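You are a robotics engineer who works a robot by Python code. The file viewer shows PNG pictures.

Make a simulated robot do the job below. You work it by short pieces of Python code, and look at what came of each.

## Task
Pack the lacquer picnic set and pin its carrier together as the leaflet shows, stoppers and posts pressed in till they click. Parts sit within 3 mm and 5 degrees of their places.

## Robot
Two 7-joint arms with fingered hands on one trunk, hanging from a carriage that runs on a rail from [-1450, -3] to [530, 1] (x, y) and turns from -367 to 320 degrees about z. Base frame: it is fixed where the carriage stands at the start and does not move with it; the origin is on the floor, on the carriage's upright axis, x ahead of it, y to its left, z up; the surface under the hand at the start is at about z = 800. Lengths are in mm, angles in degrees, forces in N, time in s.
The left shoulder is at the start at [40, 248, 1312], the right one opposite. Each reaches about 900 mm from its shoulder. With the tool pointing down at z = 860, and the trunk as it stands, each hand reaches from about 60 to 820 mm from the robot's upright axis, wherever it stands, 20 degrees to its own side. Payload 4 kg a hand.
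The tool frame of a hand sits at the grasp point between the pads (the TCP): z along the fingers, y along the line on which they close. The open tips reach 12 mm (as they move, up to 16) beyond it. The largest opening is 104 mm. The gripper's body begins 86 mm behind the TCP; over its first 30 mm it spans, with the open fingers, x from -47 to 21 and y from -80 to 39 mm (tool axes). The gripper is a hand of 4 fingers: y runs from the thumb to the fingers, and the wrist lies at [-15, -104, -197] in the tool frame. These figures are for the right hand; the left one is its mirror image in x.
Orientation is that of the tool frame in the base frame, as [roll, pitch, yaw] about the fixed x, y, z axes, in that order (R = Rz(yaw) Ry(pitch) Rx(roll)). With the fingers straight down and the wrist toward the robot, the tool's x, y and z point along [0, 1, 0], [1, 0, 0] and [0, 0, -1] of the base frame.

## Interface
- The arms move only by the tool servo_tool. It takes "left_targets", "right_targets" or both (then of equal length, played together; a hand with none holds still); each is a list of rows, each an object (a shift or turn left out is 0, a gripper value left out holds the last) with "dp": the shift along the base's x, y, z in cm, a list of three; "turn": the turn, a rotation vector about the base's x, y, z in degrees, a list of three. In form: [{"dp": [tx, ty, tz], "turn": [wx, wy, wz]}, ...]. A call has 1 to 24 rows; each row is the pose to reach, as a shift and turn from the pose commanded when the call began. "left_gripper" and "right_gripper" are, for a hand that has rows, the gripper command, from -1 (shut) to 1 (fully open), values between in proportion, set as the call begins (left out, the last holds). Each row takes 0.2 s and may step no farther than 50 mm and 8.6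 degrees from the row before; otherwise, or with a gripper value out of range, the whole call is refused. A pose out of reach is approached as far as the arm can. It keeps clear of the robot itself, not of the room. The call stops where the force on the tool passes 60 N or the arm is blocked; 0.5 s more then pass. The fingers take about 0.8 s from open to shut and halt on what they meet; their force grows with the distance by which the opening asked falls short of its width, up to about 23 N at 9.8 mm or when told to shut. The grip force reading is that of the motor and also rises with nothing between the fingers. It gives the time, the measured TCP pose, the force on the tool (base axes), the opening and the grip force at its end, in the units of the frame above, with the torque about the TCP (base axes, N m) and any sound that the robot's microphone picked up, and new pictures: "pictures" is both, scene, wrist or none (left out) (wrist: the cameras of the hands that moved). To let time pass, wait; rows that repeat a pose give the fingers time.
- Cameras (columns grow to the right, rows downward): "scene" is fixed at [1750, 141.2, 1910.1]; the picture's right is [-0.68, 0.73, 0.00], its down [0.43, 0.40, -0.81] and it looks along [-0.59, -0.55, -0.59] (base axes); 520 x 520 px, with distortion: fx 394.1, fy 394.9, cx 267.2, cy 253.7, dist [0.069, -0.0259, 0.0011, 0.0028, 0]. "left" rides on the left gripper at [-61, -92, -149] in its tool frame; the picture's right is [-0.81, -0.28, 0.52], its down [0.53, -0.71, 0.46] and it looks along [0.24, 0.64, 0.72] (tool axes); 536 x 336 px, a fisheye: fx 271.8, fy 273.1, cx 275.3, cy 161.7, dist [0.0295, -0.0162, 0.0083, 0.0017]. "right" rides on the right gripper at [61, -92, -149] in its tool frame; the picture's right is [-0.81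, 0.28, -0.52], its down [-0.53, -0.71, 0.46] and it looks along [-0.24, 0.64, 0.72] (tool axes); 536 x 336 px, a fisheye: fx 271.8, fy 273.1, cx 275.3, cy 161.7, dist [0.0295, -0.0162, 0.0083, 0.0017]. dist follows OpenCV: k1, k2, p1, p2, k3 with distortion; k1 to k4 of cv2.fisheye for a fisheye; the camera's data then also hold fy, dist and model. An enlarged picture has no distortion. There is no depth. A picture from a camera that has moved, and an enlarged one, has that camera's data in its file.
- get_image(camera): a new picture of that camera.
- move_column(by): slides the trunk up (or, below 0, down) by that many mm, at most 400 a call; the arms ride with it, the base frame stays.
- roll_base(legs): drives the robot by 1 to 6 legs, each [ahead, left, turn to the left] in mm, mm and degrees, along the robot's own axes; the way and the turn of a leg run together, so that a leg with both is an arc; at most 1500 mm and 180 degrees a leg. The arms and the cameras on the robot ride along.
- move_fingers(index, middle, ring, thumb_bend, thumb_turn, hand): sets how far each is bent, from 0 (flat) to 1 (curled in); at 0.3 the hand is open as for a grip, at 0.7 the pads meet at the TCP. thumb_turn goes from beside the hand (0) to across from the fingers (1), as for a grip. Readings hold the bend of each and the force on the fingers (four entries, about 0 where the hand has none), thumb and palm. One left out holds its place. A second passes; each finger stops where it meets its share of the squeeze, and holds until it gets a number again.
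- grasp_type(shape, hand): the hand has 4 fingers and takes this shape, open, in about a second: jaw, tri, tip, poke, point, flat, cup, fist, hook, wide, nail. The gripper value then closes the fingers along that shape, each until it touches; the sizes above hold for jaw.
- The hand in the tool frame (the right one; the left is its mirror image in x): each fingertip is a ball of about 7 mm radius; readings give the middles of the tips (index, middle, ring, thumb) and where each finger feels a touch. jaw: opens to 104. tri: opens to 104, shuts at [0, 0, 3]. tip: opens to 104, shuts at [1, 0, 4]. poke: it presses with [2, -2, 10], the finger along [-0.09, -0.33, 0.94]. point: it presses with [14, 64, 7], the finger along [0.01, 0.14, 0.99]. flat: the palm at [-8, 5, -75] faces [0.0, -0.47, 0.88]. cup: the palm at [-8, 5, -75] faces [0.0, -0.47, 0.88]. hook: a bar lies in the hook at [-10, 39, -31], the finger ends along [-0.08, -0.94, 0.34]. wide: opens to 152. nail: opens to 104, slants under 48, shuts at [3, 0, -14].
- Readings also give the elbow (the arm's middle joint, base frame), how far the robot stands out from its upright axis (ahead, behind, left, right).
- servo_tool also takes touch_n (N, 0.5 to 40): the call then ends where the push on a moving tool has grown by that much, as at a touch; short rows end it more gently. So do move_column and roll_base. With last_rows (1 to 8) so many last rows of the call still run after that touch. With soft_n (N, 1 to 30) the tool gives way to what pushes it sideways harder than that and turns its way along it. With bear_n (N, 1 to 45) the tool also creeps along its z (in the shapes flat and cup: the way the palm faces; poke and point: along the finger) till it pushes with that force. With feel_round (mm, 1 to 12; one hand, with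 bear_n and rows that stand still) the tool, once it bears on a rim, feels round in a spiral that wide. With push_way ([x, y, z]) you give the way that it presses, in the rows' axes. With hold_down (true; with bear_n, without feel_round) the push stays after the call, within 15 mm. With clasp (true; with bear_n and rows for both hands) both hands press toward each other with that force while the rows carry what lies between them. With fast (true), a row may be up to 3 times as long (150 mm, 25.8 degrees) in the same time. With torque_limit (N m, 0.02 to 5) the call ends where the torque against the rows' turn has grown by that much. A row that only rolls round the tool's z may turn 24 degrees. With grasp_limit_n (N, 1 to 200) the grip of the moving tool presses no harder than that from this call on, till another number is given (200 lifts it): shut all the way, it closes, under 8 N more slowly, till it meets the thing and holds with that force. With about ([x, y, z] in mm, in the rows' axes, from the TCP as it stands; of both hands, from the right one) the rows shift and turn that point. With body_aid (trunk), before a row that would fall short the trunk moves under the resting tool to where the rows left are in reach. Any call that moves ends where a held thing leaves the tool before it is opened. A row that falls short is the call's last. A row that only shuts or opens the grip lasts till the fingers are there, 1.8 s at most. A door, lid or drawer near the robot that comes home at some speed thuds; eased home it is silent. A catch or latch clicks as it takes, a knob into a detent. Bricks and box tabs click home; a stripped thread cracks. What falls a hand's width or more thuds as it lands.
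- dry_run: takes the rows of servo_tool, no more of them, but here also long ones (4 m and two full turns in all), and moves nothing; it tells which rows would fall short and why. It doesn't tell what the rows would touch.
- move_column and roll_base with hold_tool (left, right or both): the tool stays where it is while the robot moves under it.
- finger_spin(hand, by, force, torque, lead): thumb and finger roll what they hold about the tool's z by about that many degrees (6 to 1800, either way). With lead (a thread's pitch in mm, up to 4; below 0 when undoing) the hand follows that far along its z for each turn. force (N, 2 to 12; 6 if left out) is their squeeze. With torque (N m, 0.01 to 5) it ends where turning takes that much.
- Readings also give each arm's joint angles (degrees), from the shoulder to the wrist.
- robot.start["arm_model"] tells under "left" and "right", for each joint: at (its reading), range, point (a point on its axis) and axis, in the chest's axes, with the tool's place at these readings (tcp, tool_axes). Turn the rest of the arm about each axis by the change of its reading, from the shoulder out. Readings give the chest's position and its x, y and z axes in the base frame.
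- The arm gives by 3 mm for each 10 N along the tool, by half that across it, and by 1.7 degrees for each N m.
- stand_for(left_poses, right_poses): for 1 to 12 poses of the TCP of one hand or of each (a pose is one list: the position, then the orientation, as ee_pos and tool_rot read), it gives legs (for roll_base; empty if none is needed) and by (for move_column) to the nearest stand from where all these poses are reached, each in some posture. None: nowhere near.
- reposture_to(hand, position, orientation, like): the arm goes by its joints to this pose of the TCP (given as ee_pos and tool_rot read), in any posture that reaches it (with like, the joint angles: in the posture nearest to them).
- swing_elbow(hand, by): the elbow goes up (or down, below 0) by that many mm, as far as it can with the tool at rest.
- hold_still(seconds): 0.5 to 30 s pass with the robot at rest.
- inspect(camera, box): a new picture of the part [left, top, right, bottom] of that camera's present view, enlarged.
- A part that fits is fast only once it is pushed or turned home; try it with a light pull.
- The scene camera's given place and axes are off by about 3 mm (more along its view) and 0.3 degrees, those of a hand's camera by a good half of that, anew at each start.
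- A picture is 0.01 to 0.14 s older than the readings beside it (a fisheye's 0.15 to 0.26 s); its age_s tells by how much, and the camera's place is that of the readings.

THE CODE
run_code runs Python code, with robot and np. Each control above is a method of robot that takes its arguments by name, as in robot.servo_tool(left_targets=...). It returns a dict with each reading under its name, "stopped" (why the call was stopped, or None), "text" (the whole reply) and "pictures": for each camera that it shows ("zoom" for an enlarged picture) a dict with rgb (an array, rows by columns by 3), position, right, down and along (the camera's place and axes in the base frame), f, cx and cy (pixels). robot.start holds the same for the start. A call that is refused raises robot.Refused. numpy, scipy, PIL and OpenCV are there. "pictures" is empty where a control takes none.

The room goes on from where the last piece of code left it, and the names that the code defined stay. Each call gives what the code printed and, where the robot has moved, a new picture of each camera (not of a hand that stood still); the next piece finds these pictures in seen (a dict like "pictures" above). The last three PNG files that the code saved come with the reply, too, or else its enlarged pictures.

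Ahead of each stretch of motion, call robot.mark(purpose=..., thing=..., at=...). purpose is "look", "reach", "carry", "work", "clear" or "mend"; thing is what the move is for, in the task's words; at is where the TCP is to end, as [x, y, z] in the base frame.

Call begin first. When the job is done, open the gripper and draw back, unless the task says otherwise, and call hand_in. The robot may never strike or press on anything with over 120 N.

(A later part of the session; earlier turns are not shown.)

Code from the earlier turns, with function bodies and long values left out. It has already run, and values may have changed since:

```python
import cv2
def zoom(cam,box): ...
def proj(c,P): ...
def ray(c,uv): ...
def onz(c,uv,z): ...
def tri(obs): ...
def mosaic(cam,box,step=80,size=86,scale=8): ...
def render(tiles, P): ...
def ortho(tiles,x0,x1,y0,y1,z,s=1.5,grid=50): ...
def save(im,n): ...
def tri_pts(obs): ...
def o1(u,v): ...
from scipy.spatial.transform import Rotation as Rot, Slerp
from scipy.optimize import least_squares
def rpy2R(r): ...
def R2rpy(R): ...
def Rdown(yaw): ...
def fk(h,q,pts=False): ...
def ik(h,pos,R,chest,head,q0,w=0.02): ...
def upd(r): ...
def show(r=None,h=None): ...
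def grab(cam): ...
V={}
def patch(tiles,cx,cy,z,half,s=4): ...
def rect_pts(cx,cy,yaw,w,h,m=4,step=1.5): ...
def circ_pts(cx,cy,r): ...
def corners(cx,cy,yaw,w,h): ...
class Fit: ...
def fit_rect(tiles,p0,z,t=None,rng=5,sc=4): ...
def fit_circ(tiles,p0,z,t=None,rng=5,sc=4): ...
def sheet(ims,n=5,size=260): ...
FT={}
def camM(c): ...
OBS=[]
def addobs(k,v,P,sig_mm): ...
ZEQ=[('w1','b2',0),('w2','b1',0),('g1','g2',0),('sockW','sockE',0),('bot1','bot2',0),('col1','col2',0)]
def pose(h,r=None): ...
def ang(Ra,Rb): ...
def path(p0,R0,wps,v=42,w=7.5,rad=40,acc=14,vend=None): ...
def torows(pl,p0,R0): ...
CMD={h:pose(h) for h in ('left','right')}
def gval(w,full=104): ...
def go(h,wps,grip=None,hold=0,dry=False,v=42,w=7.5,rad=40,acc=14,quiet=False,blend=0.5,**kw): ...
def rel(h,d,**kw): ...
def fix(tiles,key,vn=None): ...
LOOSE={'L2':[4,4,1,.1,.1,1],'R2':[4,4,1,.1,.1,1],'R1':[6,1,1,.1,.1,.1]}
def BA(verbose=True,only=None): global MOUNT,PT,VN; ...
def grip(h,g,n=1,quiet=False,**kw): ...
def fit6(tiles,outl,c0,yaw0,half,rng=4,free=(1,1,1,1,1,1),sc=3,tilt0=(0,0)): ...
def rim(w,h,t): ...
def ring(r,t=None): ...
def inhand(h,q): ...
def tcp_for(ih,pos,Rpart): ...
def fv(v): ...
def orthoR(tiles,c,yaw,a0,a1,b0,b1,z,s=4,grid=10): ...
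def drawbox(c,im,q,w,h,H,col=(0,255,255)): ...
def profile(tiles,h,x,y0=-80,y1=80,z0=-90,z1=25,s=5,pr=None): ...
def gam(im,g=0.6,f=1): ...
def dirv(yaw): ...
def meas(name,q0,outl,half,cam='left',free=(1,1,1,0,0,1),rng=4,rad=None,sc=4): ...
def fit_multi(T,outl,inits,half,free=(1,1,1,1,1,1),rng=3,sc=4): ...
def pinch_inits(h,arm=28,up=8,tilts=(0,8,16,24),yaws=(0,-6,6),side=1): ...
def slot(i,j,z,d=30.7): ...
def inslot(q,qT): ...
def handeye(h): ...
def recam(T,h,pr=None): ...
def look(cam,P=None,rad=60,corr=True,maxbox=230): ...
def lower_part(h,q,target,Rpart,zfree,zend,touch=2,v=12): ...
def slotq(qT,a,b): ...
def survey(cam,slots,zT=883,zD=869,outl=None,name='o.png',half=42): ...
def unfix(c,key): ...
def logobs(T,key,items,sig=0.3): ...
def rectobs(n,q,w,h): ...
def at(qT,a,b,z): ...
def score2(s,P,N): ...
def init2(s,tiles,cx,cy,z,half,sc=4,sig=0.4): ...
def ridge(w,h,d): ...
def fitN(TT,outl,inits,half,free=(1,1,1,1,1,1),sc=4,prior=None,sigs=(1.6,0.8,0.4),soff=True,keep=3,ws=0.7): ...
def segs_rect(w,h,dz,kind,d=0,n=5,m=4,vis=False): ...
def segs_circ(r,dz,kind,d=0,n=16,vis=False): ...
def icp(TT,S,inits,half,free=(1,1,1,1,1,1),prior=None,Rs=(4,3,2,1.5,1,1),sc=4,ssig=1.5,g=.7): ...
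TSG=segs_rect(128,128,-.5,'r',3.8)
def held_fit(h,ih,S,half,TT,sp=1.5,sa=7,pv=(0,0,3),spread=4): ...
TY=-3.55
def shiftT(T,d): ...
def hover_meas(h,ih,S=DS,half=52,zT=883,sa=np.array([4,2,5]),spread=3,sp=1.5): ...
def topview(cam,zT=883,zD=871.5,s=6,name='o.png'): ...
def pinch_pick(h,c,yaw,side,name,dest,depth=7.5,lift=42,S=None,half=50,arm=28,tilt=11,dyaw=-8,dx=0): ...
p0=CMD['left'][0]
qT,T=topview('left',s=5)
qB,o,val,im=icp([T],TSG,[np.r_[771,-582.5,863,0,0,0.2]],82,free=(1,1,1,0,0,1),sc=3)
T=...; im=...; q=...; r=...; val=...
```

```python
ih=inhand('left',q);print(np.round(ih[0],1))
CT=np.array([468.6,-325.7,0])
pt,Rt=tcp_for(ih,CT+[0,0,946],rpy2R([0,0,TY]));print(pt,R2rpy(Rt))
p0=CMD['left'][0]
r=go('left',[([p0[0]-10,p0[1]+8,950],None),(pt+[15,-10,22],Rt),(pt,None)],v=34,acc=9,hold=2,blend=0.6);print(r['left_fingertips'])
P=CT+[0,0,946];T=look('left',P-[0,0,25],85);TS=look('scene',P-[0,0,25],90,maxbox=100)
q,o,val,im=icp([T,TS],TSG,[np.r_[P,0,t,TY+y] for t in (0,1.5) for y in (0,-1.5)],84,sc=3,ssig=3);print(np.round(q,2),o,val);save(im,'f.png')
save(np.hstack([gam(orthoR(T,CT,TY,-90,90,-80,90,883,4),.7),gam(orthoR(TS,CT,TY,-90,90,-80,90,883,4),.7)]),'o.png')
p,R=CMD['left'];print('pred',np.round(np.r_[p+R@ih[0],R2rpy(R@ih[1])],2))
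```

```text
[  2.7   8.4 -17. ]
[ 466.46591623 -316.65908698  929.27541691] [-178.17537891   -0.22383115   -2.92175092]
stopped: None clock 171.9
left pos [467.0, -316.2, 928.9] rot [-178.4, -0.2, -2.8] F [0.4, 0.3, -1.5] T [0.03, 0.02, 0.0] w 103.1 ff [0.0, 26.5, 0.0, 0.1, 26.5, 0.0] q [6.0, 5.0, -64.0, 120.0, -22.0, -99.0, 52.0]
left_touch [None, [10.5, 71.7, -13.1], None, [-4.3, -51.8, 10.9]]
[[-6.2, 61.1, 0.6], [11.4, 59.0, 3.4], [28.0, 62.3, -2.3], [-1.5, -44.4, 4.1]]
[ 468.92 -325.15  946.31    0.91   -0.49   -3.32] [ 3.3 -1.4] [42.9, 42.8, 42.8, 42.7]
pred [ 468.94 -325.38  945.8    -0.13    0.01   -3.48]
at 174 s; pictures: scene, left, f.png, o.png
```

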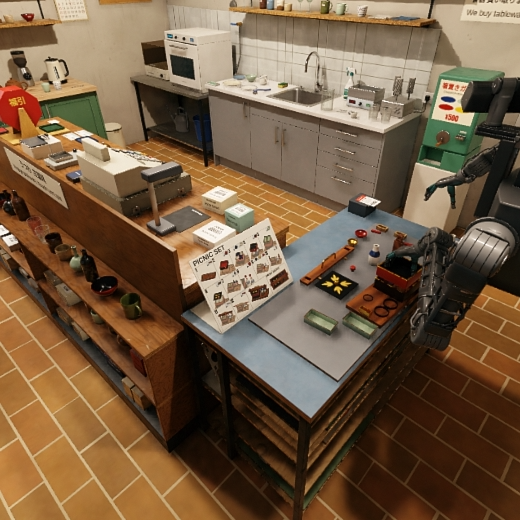

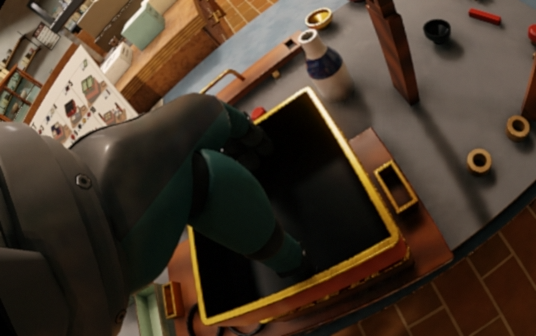

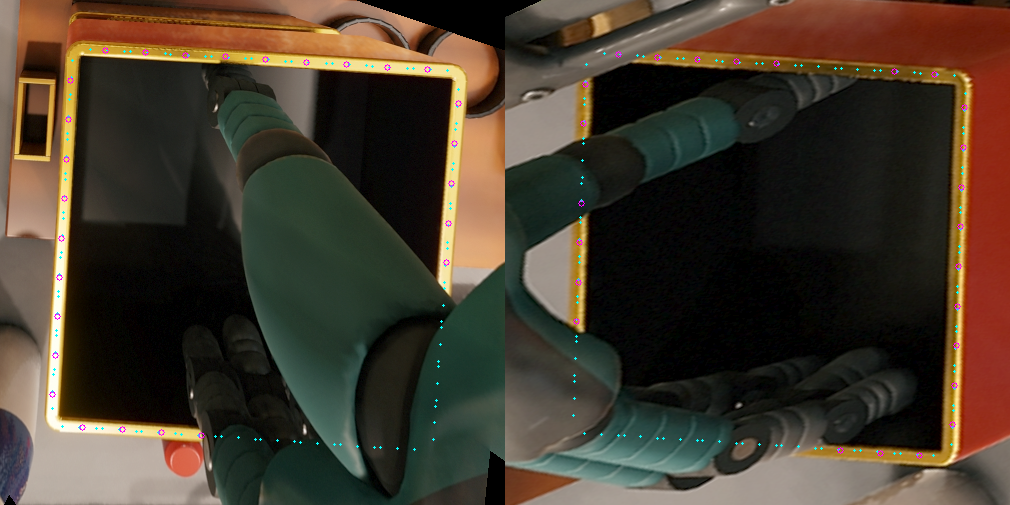

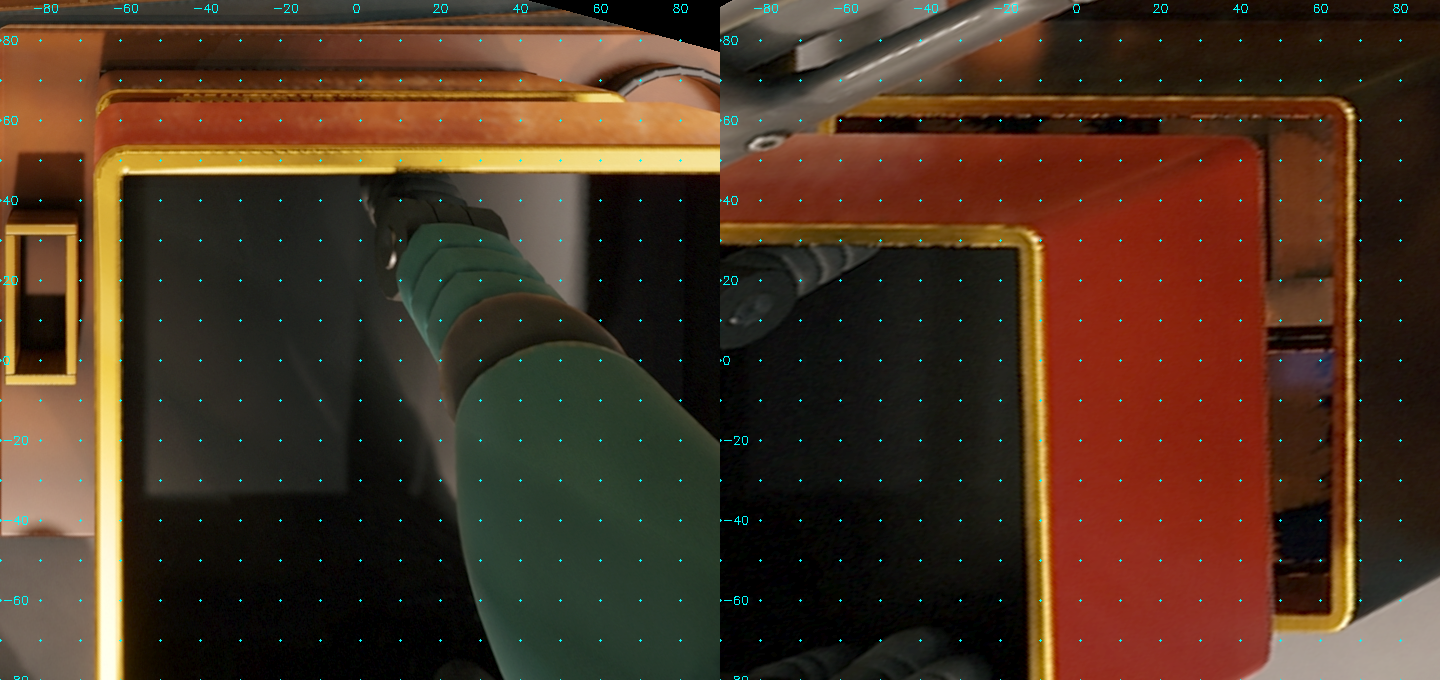

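```python
ih=inhand('left',q)
pt,Rt=tcp_for(ih,[q[0]+0.2,q[1]+0.5,940],rpy2R([0.3,-0.2,q[5]-0.2]))
r=go('left',[(pt,Rt)],v=4,acc=4,blend=0.0,quiet=True)
r=rel('left',[0,0,-16],v=2.5,acc=2.5,touch_n=4,quiet=True);show(r,'left')
p,R=pose('left');print('rim now',np.round(p+R@ih[0],1))
P=CT+[0,0,929];T=look('left',P,75);TS=look('scene',P-[0,0,20],90,maxbox=100)
q2,o,val,im=icp([T,TS],TSG,[np.r_[P,0,t,TY] for t in (0,1.5,-1.5)],84,sc=3,ssig=3);print(np.round(q2,2),o,val)
z=zoom('scene',[368,248,428,308]);save(gam(z['rgb'],.7,1.6),'z.png')
```

```text
stopped: stopped in row 6 (left hand): the force on the tool changed by as much as was asked; the commanded pose now lies on the row's line, as far along as the tool got clock 179.8
left pos [467.7, -317.1, 912.9] rot [-179.2, -0.1, -3.1] F [-1.8, -1.1, -1.2] T [-0.11, -0.04, -0.03] w 103.1 ff [0.0, 25.5, 0.0, 0.0, 26.6, 0.0] q [6.0, 6.0, -64.0, 119.0, -23.0, -96.0, 54.0]
left_touch [None, [9.8, 71.9, -14.1], None, [-3.8, -52.0, 8.8]]
rim now [ 469.8 -325.6  930.3]
[ 470.31 -325.56  930.67    0.57   -1.62   -4.17] [ 0.3 -1.6] [42.4, 42.3, 42.3]
at 183 s; pictures: scene, left, z.png
```

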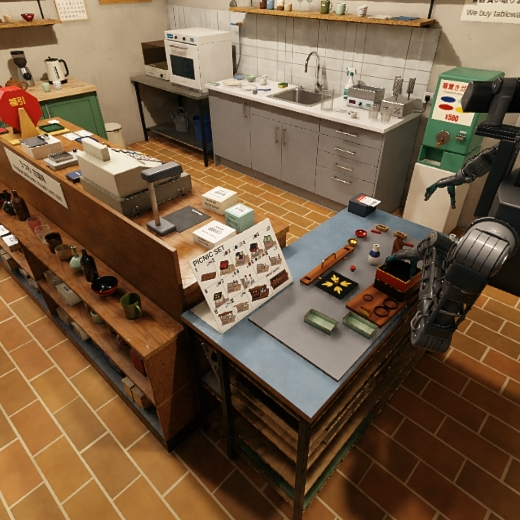

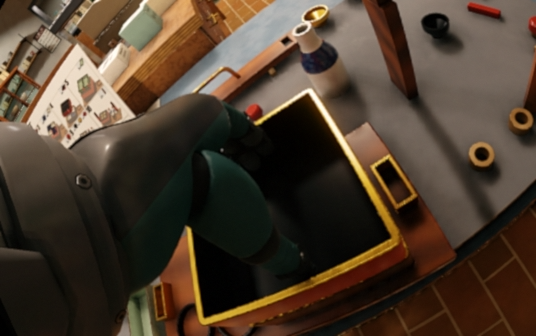

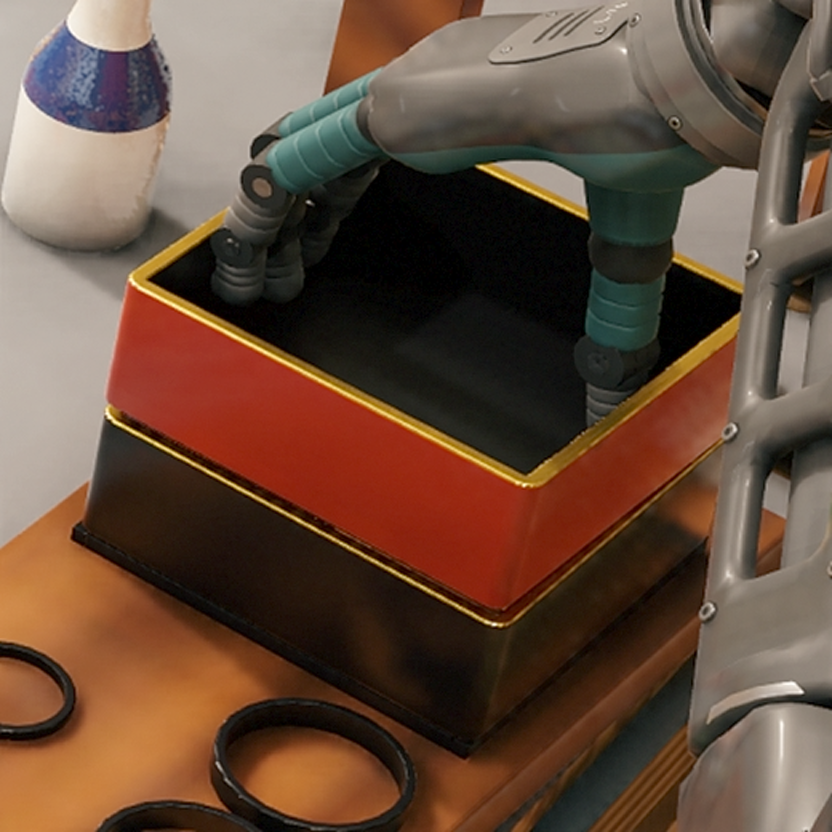

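```python
d=-dirv(TY)
rows=[{'dp':(d*s/10).tolist()} for s in (0.7,1.4,2.0,2.0,2.0,2.0)]
r=upd(robot.servo_tool(left_targets=rows,bear_n=3));CMD['left']=pose('left');show(r,'left')
P=CT+[0,0,929];T=look('left',P,75);TS=look('scene',P-[0,0,20],90,maxbox=100)
q2,o,val,im=icp([T,TS],TSG,[np.r_[P,0,t,TY] for t in (0,1.5,-1.5)],84,sc=3,ssig=3);print(np.round(q2,2),o,val)
z=zoom('scene',[368,248,428,308]);save(gam(z['rgb'],.7,1.6),'z.png')
```

```text
stopped: None clock 186.8
left pos [465.3, -317.4, 910.1] rot [-179.6, 0.3, -3.0] F [-0.1, 1.6, 3.7] T [-0.37, 0.02, 0.06] w 103.1 ff [0.0, 29.5, 0.0, 0.0, 28.2, 0.0] q [5.0, 6.0, -64.0, 118.0, -24.0, -95.0, 54.0]
left_touch [None, [11.7, 71.6, -14.3], None, [-3.5, -52.6, 7.0]]
[ 468.57 -325.35  927.9     0.02    0.31   -4.14] [ 3.  -1.6] [42.2, 41.9, 35.8]
at 190 s; pictures: scene, left, z.png
```

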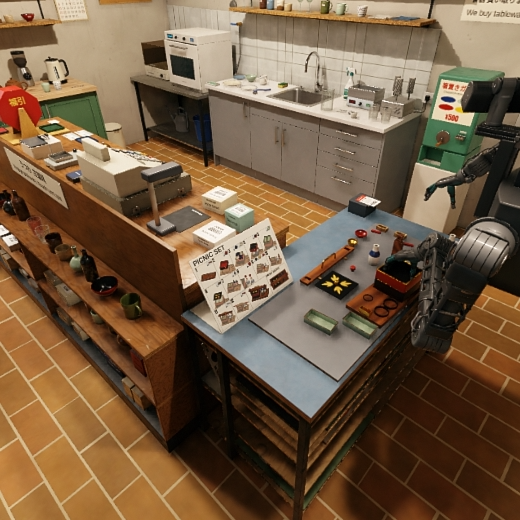

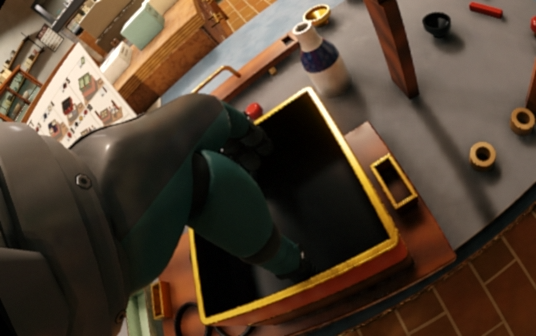

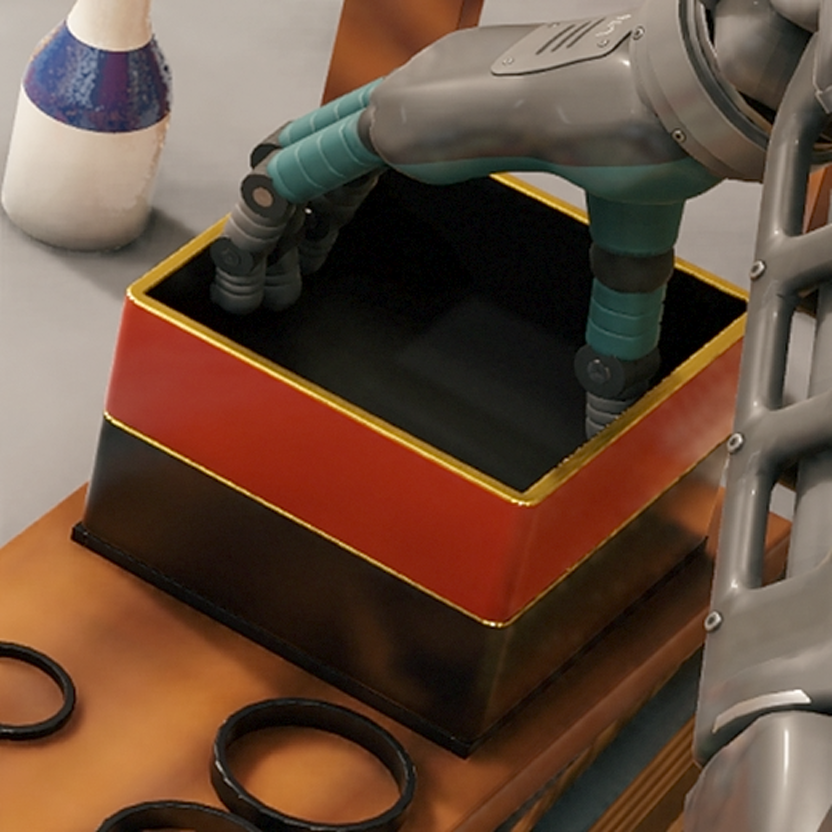

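```python
robot.mark(purpose='clear',thing='red tier with black inside',at=[560,-335,985])
r=grip('left',gval(60,152),quiet=True)
p0=CMD['left'][0]
r=go('left',[(p0+[0,-4,15],None),(p0+[0,-4,50],None),([560,-345,985],Rdown(-30))],v=36,hold=2,blend=0.6,rad=20,quiet=True)
qT,T=topview('left',zT=928,zD=928,s=3,name='o1.png')
robot.mark(purpose='reach',thing='green tray',at=[778.7,-323,836])
r=upd(robot.grasp_type(shape='tri',hand='left'))
r=go('left',[([740,-325,950],Rdown(-90)),([778.7,-323,880],None)],grip=gval(16),hold=2,blend=0.6,rad=50);print(r['left_fingertips'])
GS=segs_rect(56,116,-.5,'r',2.6)
c=[750.7,-323,840.3];T=look('left',c,62);TS=look('scene',c,66)
q,o,val,im=icp([T,TS],GS,[np.r_[c,0,0,0]],70,free=(1,1,0,0,0,1),ssig=3);print(np.round(q,2),o,val);save(im,'f.png')
```

```text
tier [ 470.35 -325.2   928.      0.      0.     -3.61] [32.0] cam [ 82.  89. 207.]
stopped: None clock 197.8
left pos [781.8, -323.0, 877.0] rot [-179.7, 0.1, -89.8] F [1.2, 0.0, 0.5] T [0.03, -0.02, -0.02] w 15.6 ff [0.0, 0.0, 0.0, 0.0, 0.0, 0.0] q [-1.0, 63.0, -27.0, 118.0, 86.0, -62.0, -66.0]
[[-9.4, 15.1, 3.8], [10.2, 15.2, 5.1], [25.0, -6.6, -55.1], [0.0, -15.9, 2.9]]
[ 753.69 -322.02  840.3     0.      0.     -0.19] [-2.9 -1.7] [16.7]
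at 198 s; pictures: scene, left, o1.png, f.png
```

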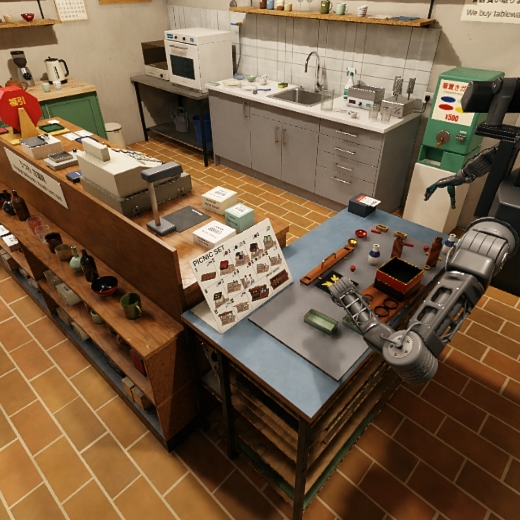

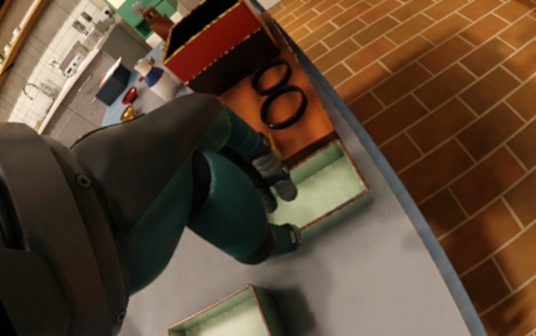

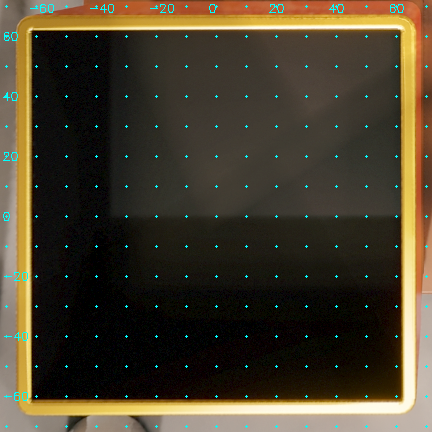

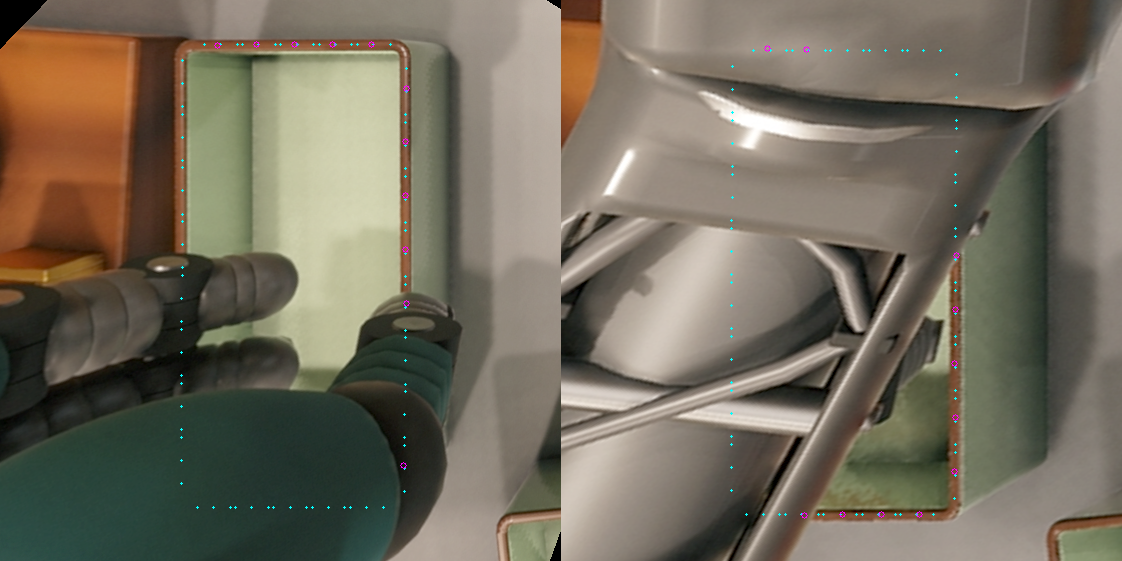

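```python
logobs(T,'L',{'g1':q})
c=fix(V['S0'],'S')[0]
for k,P in rectobs('TA',np.array([469.46,-327.15,883,0,0,-3.62]),132,132).items():
    d=P-c['position'];L=np.linalg.norm(d);OBS.append((k,'S0',camM(c)@d/L,0.5/L,P))
for k in ('tA',): OBS.append((k,'L5',camM(V['L5'][0])@(np.r_[FT['tA','L5'].p[:2],862.8]-V['L5'][0]['position'])/np.linalg.norm(np.r_[FT['tA','L5'].p[:2],862.8]-V['L5'][0]['position']),0.4/200,np.r_[FT['tA','L5'].p[:2],862.8]))
addobs('sockW','L7',[385.09,-320.25,849.2],.3);addobs('sockW','L8',[386.53,-319.99,849.2],.4)
for v in V:
    if v[0]=='L' and v[1:].isdigit() and int(v[1:])>100: LOOSE[v]=[1.1,1.1,1.1,.2,.2,.2]
ZEQ+=[('TA0','TA1',0),('TA1','TA2',0),('TA2','TA3',0)]
MOUNT_old=dict(MOUNT)
BA(1)
```

```text
S [-4.5   0.06 -8.44 -0.15  0.16 -0.09] [2.12 2.14 2.49 0.08 0.08 0.06]
L [-1.72 -0.08  1.47  0.05  0.09  0.08] [0.92 0.81 1.24 0.08 0.09 0.08]
R [ 0.45 -0.46  4.13  0.07  0.02  0.06] [1.04 1.02 1.29 0.09 0.1  0.1 ]
TA0 [ 540.  -265.1  881.6] [0.7 0.5 1.6]
TA1 [ 407.6 -256.9  881.6] [0.8 0.6 1.6]
TA2 [ 399.5 -389.2  881.6] [0.9 0.7 1.6]
TA3 [ 531.9 -397.4  881.6] [0.7 0.6 1.6]
b1 [ 752.1 -438.7  839. ] [0.6 0.6 1.6]
b2 [1044.7 -477.1  826.9] [0.9 0.8 1.7]
bot1 [ 364.4 -494.4  912.9] [0.6 0.6 1.6]
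bot2 [  59.9 -283.9  912.9] [0.8 0.7 1.6]
col1 [ 242.  -299.6  825.5] [0.7 0.6 1.6]
col2 [ 302.1 -299.5  825.6] [0.6 0.5 1.6]
frame [ 469.3 -327.3  835.7] [0.9 0.8 1.9]
g1 [ 752.  -323.2  839. ] [0.6 0.5 1.6]
g2 [ 838.2 -439.9  839.1] [0.7 0.6 1.6]
gold [ 303.7 -645.4  836.8] [0.7 0.8 1.8]
knob [ 612.6 -524.3  841.2] [0.8 0.9 1.9]
red [ 209.7 -656.6  836.9] [0.8 0.9 1.8]
ringS [ 607.3 -376.6  836.2] [0.5 0.5 1.6]
sockE [ 686.7 -341.6  848. ] [0.6 0.5 1.6]
sockW [ 387.1 -322.4  848. ] [0.5 0.5 1.6]
tA [ 922.3 -583.5  861.6] [0.8 0.7 1.7]
tB [ 772.3 -583.9  861.6] [0.7 0.7 1.6]
w1 [1043.1 -376.5  827.3] [0.9 0.7 1.7]
w2 [ 921.2 -442.   839. ] [0.8 0.7 1.6]
rms 0.83 [(('sockW', 'R4'), 3.7), (('w1', 'S0'), 3.2), (('g2', 'R0'), 2.2), (('frame', 'L0'), 2.0)]
at 198 s; pictures: none, as the robot has not moved
```

```python
T=look('left',[752,-323,839.7],62)
q,o,val,im=icp([T],GS,[np.r_[752,-323,839.7,0,0,0]],70,free=(1,1,0,0,0,1));print(np.round(q,2),o,val)
q=pinch_pick('left',[q[0],-323.0,839.7],-90.1,1,'green tray',[470,-327,915],depth=8,lift=42,S=segs_rect(116,56,-.5,'r',2.6),half=72,tilt=14,dyaw=0)
```

```text
[ 752.61 -323.12  839.7     0.      0.      0.02] [0. 0.] [10.2]
stopped: None clock 201.4
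left pos [778.3, -322.1, 880.8] rot [-180.0, -0.3, -90.3] F [0.3, -0.5, -0.5] T [0.02, -0.03, -0.01] w 0.1 ff [8.3, 7.0, 0.0, 0.1, 15.1, 0.0] q [-1.0, 63.0, -27.0, 118.0, 86.0, -62.0, -66.0]
left_touch [[-7.6, 0.5, 2.6], [9.4, 1.8, 2.8], None, [0.9, -1.7, 2.5]]
[-0.54, -0.03, -0.96] [[-8.9, 5.3, 5.1], [9.6, 5.9, 4.4], [24.6, -5.1, -65.8], [1.1, -6.4, 2.3]]
held [ 750.24 -321.36  872.45   19.57   -1.07  -93.  ] [-0.   1.1] [14.1, 12.3, 12.1, 12.0, 11.7, 11.0, 8.0]
at 201 s; pictures: scene, left, f.png
```

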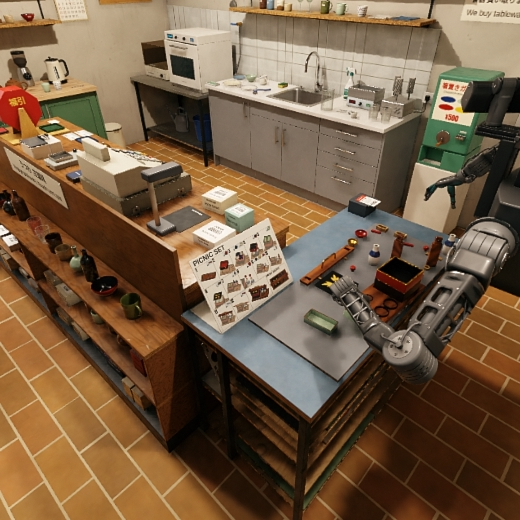

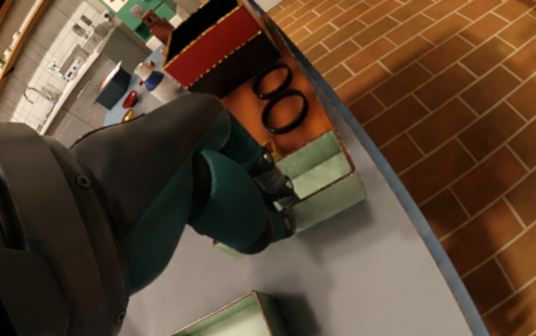

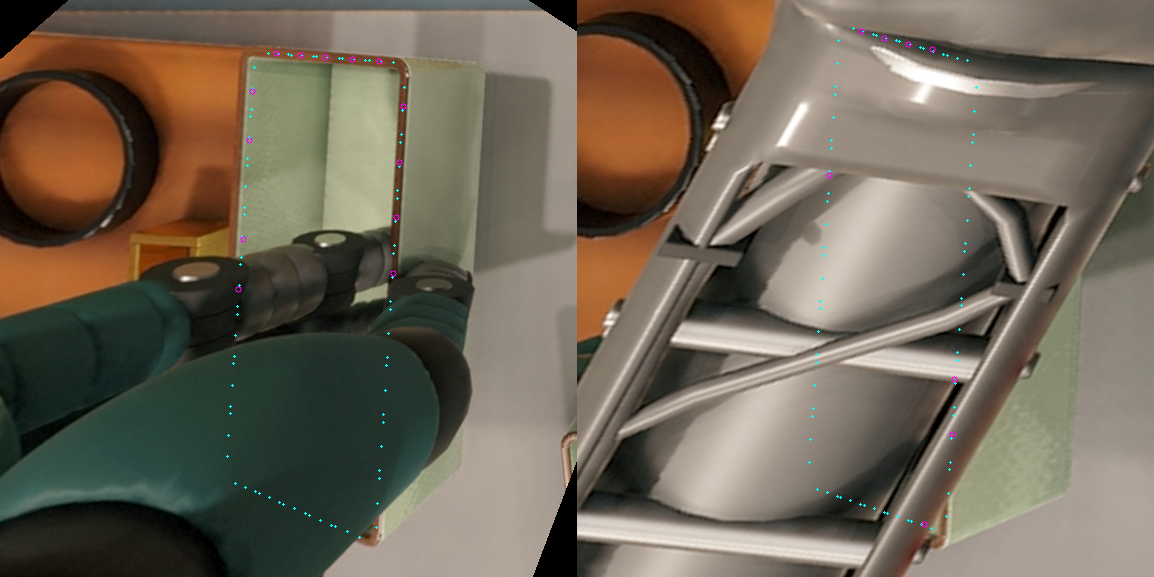

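```python
def manual(h,q0,picks,w,hh,pc,half,T,pv=(0,0,3),sp=2.5,sa=(8,3,8),sc=4,free=(1,1,1,1,1,1),S=None):
    """picks: list of (side,(u,v)) in a patch round pc; side in '+x','-x','+y','-y' (optionally (side,dz,inset))"""
    C=T[0]['position'];q0=np.array(q0,float);free=np.array(free,bool)
    if h: p,R=CMD[h];W=p+R@np.array(pv);loc=rpy2R(q0[3:]).T@(W-q0[:3])
    def un(x): q=q0.copy();q[free]=x;return q
    def res(x):
        q=un(x);M=rpy2R(q[3:]);r=[]
        for s,(u,v) in picks:
            dz,ins=-.5,0
            if not isinstance(s,str): s,dz,ins=s
            Q=np.array([pc[0]-half+u/sc,pc[1]+half-v/sc,pc[2]]);d=Q-C;d/=np.linalg.norm(d)
            sg=1 if s[0]=='+' else -1
            a,t=((np.array([sg*(w/2-ins),0,dz]),np.array([0,1.,0])) if s[1]=='x' else (np.array([0,sg*(hh/2-ins),dz]),np.array([1.,0,0])))
            n=np.cross(M@t,d);n/=np.linalg.norm(n);r.append(n@(M@a+q[:3]-C)/.3)
        if h: r+=list((q[:3]+M@loc-W)/sp)+list((q[3:]-q0[3:])/np.array(sa))
        return np.array(r)
    s=least_squares(res,q0[free]);q=un(s.x);sd=np.sqrt(np.diag(np.linalg.pinv(s.jac.T@s.jac)))
    print('manual',np.round(q,2),'sd',np.round(sd,1),'res',np.round(s.fun[:len(picks)]*.3,1));return q
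q0=pinch_inits('left',arm=28,up=8,tilts=(14,),yaws=(0,),side=1)[0];T=look('left',q0[:3],60)
q=manual('left',q0,[('-x',(270,54)),('-x',(385,62)),('+y',(403,100)),('+y',(396,230)),('+y',(377,525)),('-y',(243,100)),('-y',(237,240)),('+x',(365,541))],116,56,q0[:3],72,T,sp=1.5)
```

```text
manual [ 750.55 -321.5   873.78   18.08   -0.66  -93.01] sd [0.5 0.2 0.6 0.4 0.6 0.4] res [ 0.   0.  -0.  -0.2  0.1  0.3 -0.3  0. ]
at 201 s; pictures: 651_zoom.png
```

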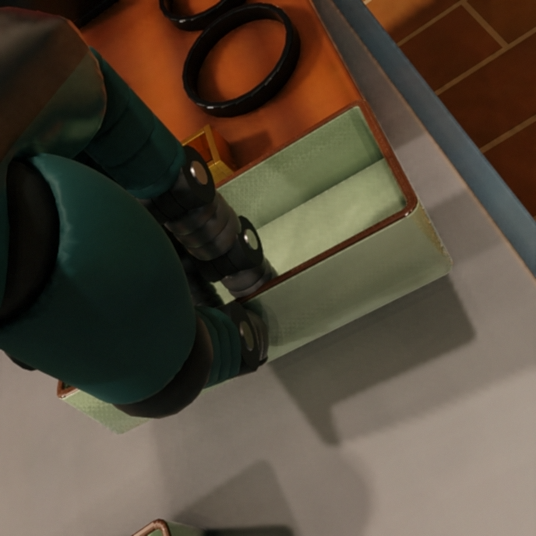

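```python
ih=inhand('left',q)
CT=np.array([469.7,-327.1,0]);TY=-3.6;ZB=927.3
pt,Rt=tcp_for(ih,slot(-1,0,963,30.4),rpy2R([0,0,TY-90]));print(pt,R2rpy(Rt))
p0=CMD['left'][0]
Rm=Slerp([0,1],Rot.from_matrix([CMD['left'][1],Rt]))(0.6).as_matrix()
r=go('left',[([p0[0]-25,p0[1],972],Rm),(pt+[40,0,18],Rt),(pt,None)],v=36,acc=10,hold=2,blend=0.6);print(r['left_fingertips'])
def hover2(h,ih,half,zT):
    T=look(h,CT+[0,0,zT+10],78)
    qT,o,val,im1=icp([T],TSG,[np.r_[CT[:2],zT,0,0,TY]],82,free=(1,1,0,0,0,1),sc=3,Rs=(6,4,2,1.5,1));print('tier',np.round(qT,2),val)
    p,R=CMD[h];q0=np.r_[p+R@ih[0],R2rpy(R@ih[1])];print('pred',np.round(q0,2),inslot(q0,qT))
    save(im1,'f1.png');return qT,q0,T
def overlay(T,q0,S,half,sc=4,g=.65):
    F=Fit(T,q0[0],q0[1],q0[2],half,sc);im=gam(F.im,g).copy();C=T[0]['position'];M=rpy2R(q0[3:])
    for s in S:
        W=s['P']@M.T+q0[:3];Q=(C+(W-C)*((q0[2]-C[2])/(W[:,2]-C[2]))[:,None])[:,:2]
        for u,v in F.uv(Q)[::4]: cv2.circle(im,(int(round(u)),int(round(v))),1,(0,255,255),-1)
    return im
GS2=segs_rect(116,56,-.5,'r',2.6)
qT,q0,T=hover2('left',ih,72,ZB);save(overlay(T,q0,GS2,72),'f.png')
```

```text
[ 466.5370758  -325.34292199  959.44089142] [161.88698769   1.25487829 -91.15601821]
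stopped: None clock 204.8
left pos [467.1, -325.4, 958.6] rot [161.9, 1.2, -91.1] F [0.1, -0.2, -1.7] T [0.0, -0.04, -0.01] w 0.1 ff [7.9, 7.1, 0.1, 0.0, 14.8, 0.0] q [19.0, 26.0, -50.0, 118.0, 66.0, -63.0, -38.0]
left_touch [[-7.6, 1.3, 1.8], [10.4, 1.2, 2.9], None, [1.2, -2.1, 2.9]]
[[-7.7, 3.5, 5.2], [9.6, 5.9, 4.4], [25.3, -3.8, -66.4], [1.1, -6.4, 2.3]]
tier [ 471.51 -325.31  927.3     0.      0.     -3.65] [24.5]
pred [ 439.7  -325.24  962.49    0.01   -0.03  -93.57] [-31.8  -2.   35.2   0.1]
at 205 s; pictures: scene, left, f1.png, f.png
```

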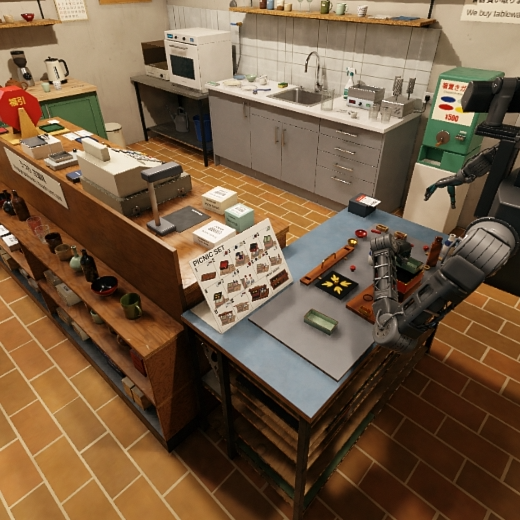

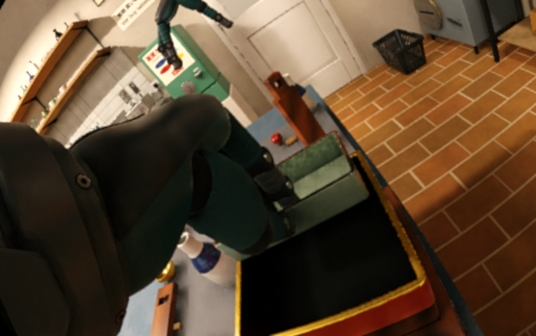

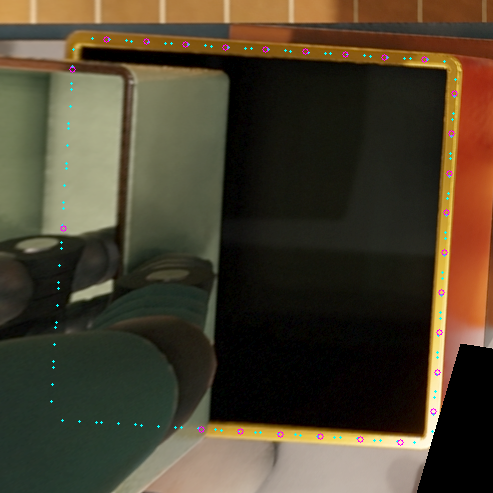

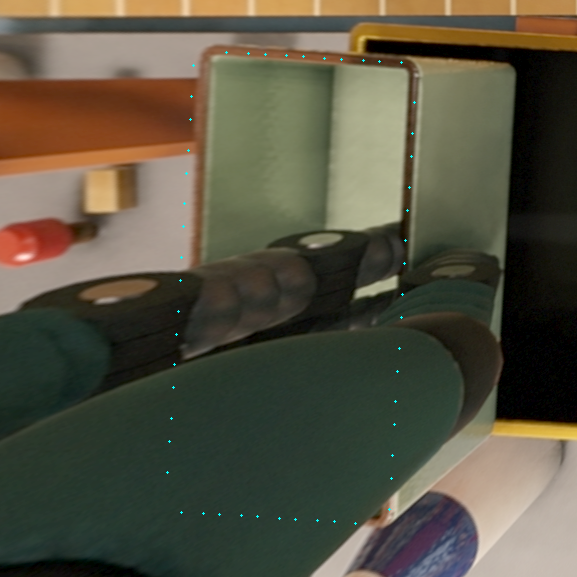

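```python
qT2,o,val,im1=icp([T],TSG,[qT],82,free=(1,1,1,0,0,1),sc=3,Rs=(2,1.5,1));print('tier',np.round(qT2,2),val)
q=manual('left',q0,[('-x',(230,50)),('-x',(390,61)),('+y',(412,100)),('+y',(406,230)),('+y',(388,505)),('-y',(204,100)),('-y',(197,240)),('+x',(378,523))],116,56,q0[:3],72,T,sp=1.0)
print(inslot(q,qT),inslot(q,qT2))
```

```text
tier [ 471.58 -325.28  927.41    0.      0.     -3.63] [24.6]
manual [ 439.69 -324.98  961.49    2.52    0.24  -93.73] sd [0.6 0.2 0.4 0.4 0.5 0.5] res [-0.  -0.   0.1 -0.2  0.   0.1 -0.1  0.1]
[-31.8  -1.7  34.2  -0.1] [-31.8  -1.7  34.1  -0.1]
at 205 s; pictures: none, as the robot has not moved
```

```python
r=lower_part('left',q,slotq(qT,-30.5,0),rpy2R([-0.5,0,qT[5]-90]),920,910,touch=2.5)
```

```text
stopped: stopped in row 5 (left hand): the force on the tool changed by as much as was asked; the commanded pose now lies on the row's line, as far along as the tool got clock 209.0
left pos [466.2, -324.8, 910.5] rot [159.1, 1.2, -91.2] F [0.0, 0.2, -0.3] T [-0.03, -0.02, -0.03] w 0.1 ff [7.4, 7.3, 0.0, 0.0, 15.1, 0.0] q [15.0, 26.0, -50.0, 112.0, 69.0, -56.0, -48.0]
left_touch [[-7.3, -0.3, 2.7], [9.8, 0.6, 2.0], None, [0.9, -2.7, 3.4]]
part now [ 439.2 -324.4  914.4]
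at 209 s; pictures: scene, left
```

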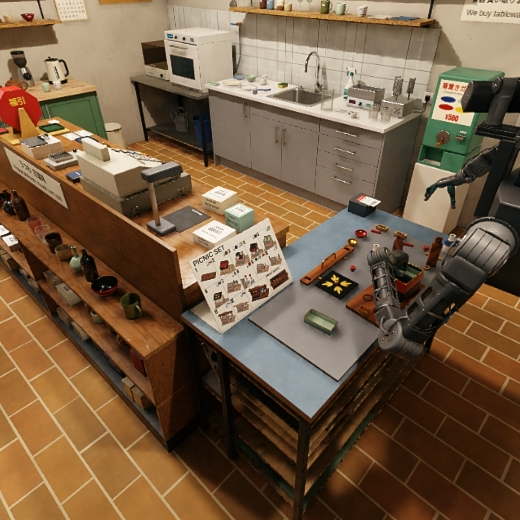

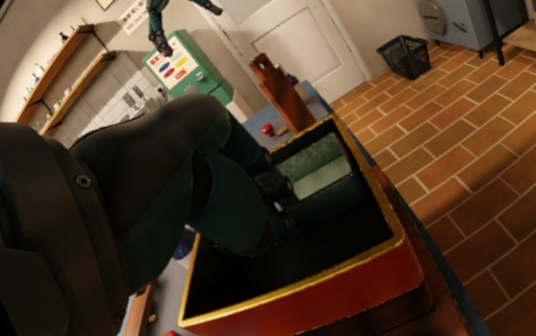

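```python
T=look('left',CT+[0,0,920],70,maxbox=150)
qT,o,val,im1=icp([T],TSG,[np.r_[qT[:2],ZB,0,0,TY]],82,free=(1,1,0,0,0,1),sc=3,Rs=(4,2,1.5,1));print('tier',np.round(qT,2),val)
save(gam(orthoR(T,qT,qT[5],-82,60,-72,72,915,5),.55),'o.png');print(T[0]['position']-qT[:3])
```

```text
tier [ 473.34 -325.    927.3     0.      0.     -4.23] [20.7]
[131.81388628  54.91475272  92.32898395]
at 209 s; pictures: o.png
```

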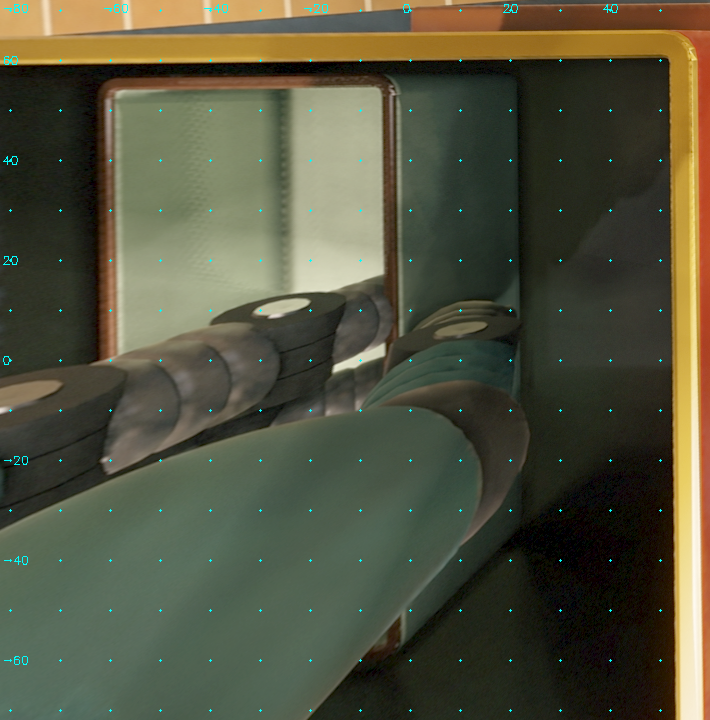

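```python
robot.mark(purpose='clear',thing='green tray',at=[470,-385,975])
r=grip('left',gval(13),quiet=True)
p0=CMD['left'][0]
r=go('left',[(p0+[3,0,36],None),([478,-388,978],Rdown(-80))],v=32,hold=2,blend=0.7,rad=18,quiet=True)
qT,T=topview('left',zT=ZB,zD=915.8,s=5)
```

```text
tier [ 471.87 -327.23  927.3     0.      0.     -3.71] [35.0] cam [ 85.  14. 201.]
at 212 s; pictures: scene, left, o.png
```

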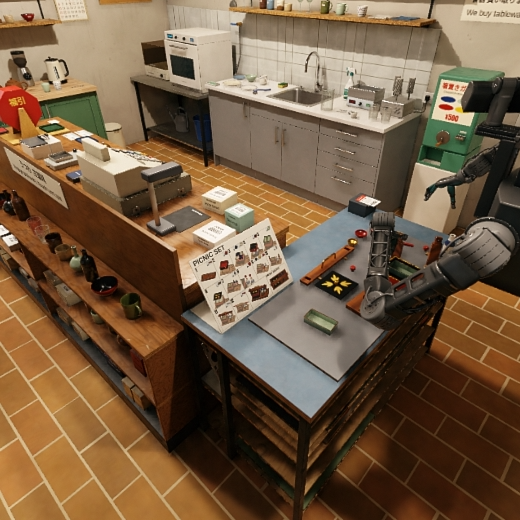

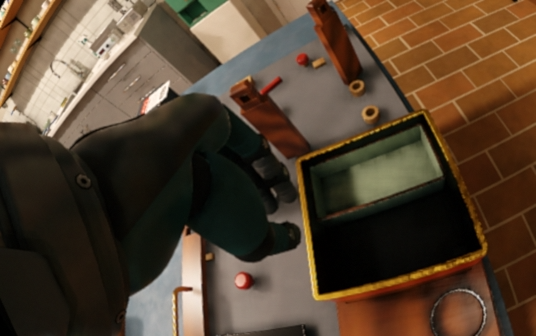

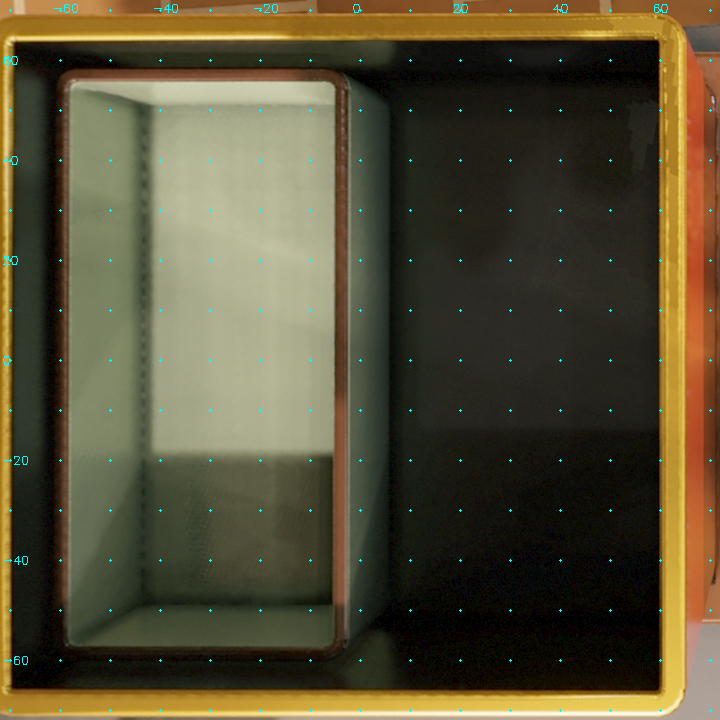

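```python
robot.mark(purpose='reach',thing='green tray',at=[810.3,-442.6,837])
yaw=-84.5;c=np.array([838.2,-439.9,839.7]);g=c-28*dirv(yaw+90)
r=go('left',[([770,-435,960],Rdown(yaw)),(g+[0,0,40],None)],grip=gval(16),hold=2,blend=0.7,rad=50,v=46)
T=look('left',c,62)
q,o,val,im=icp([T],GS,[np.r_[c,0,0,5.5]],70,free=(1,1,0,0,0,1));print(np.round(q,2),o,val);save(im,'f.png');logobs(T,'L',{'g2':q})
```

```text
stopped: None clock 215.1
left pos [808.9, -441.5, 879.8] rot [179.8, 0.4, -84.6] F [0.1, -0.1, -0.1] T [0.02, 0.06, -0.03] w 15.1 ff [0.1, 0.0, 0.0, 0.0, 0.0, 0.0] q [18.0, 50.0, -30.0, 96.0, 86.0, -73.0, -70.0]
[ 836.91 -439.54  839.7     0.      0.      5.77] [0. 0.] [16.6]
at 215 s; pictures: scene, left, f.png
```

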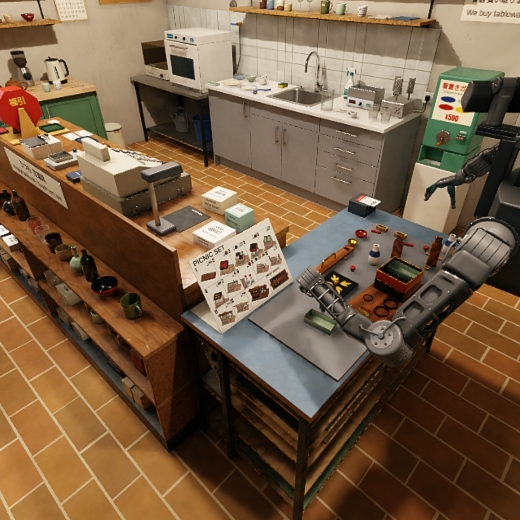

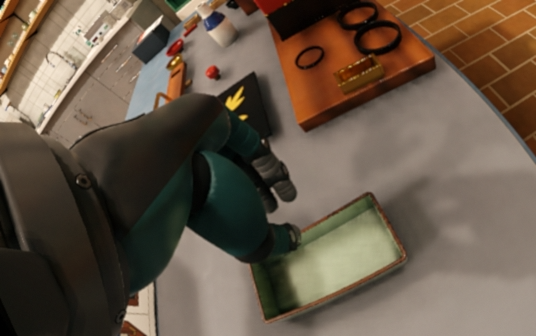

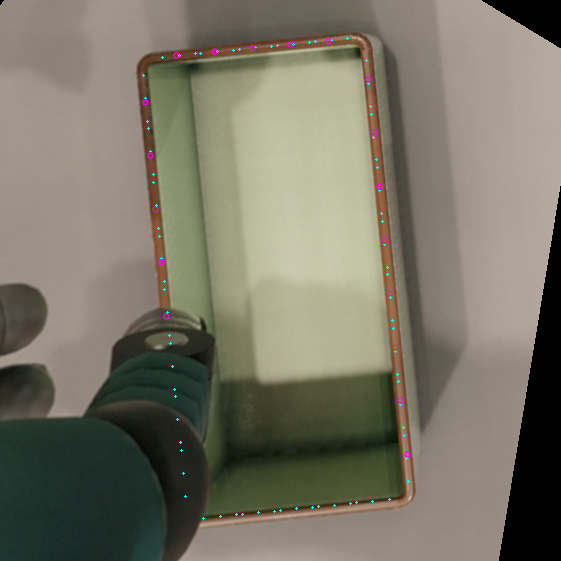

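```python
q=pinch_pick('left',[837,-440,840.3],-84.3,-1,'green tray',[472,-327,925],depth=6.5,lift=42,S=GS2,half=72,tilt=-2,dyaw=0)
```

```text
stopped: None clock 218.8
left pos [810.1, -443.5, 879.3] rot [-179.9, -0.3, -84.1] F [0.3, 0.4, 0.3] T [-0.02, 0.04, 0.0] w 0.0 ff [8.3, 6.4, 0.0, 0.1, 14.9, 0.0] q [18.0, 50.0, -30.0, 96.0, 86.0, -72.0, -69.0]
left_touch [[-7.8, 0.8, 5.5], [9.6, 0.3, 3.5], None, [-0.1, -3.2, 3.2]]
[-0.09, -0.16, -0.86] [[-8.3, 3.9, 3.9], [10.4, 5.9, 2.7], [25.1, -5.3, -65.8], [1.5, -8.1, 3.2]]
held [ 839.09 -442.96  878.99   -8.58   -1.37  -88.23] [-1.   0.4] [24.6, 24.1, 23.9, 23.9, 23.7, 22.7, 18.4]
at 219 s; pictures: scene, left, f.png
```

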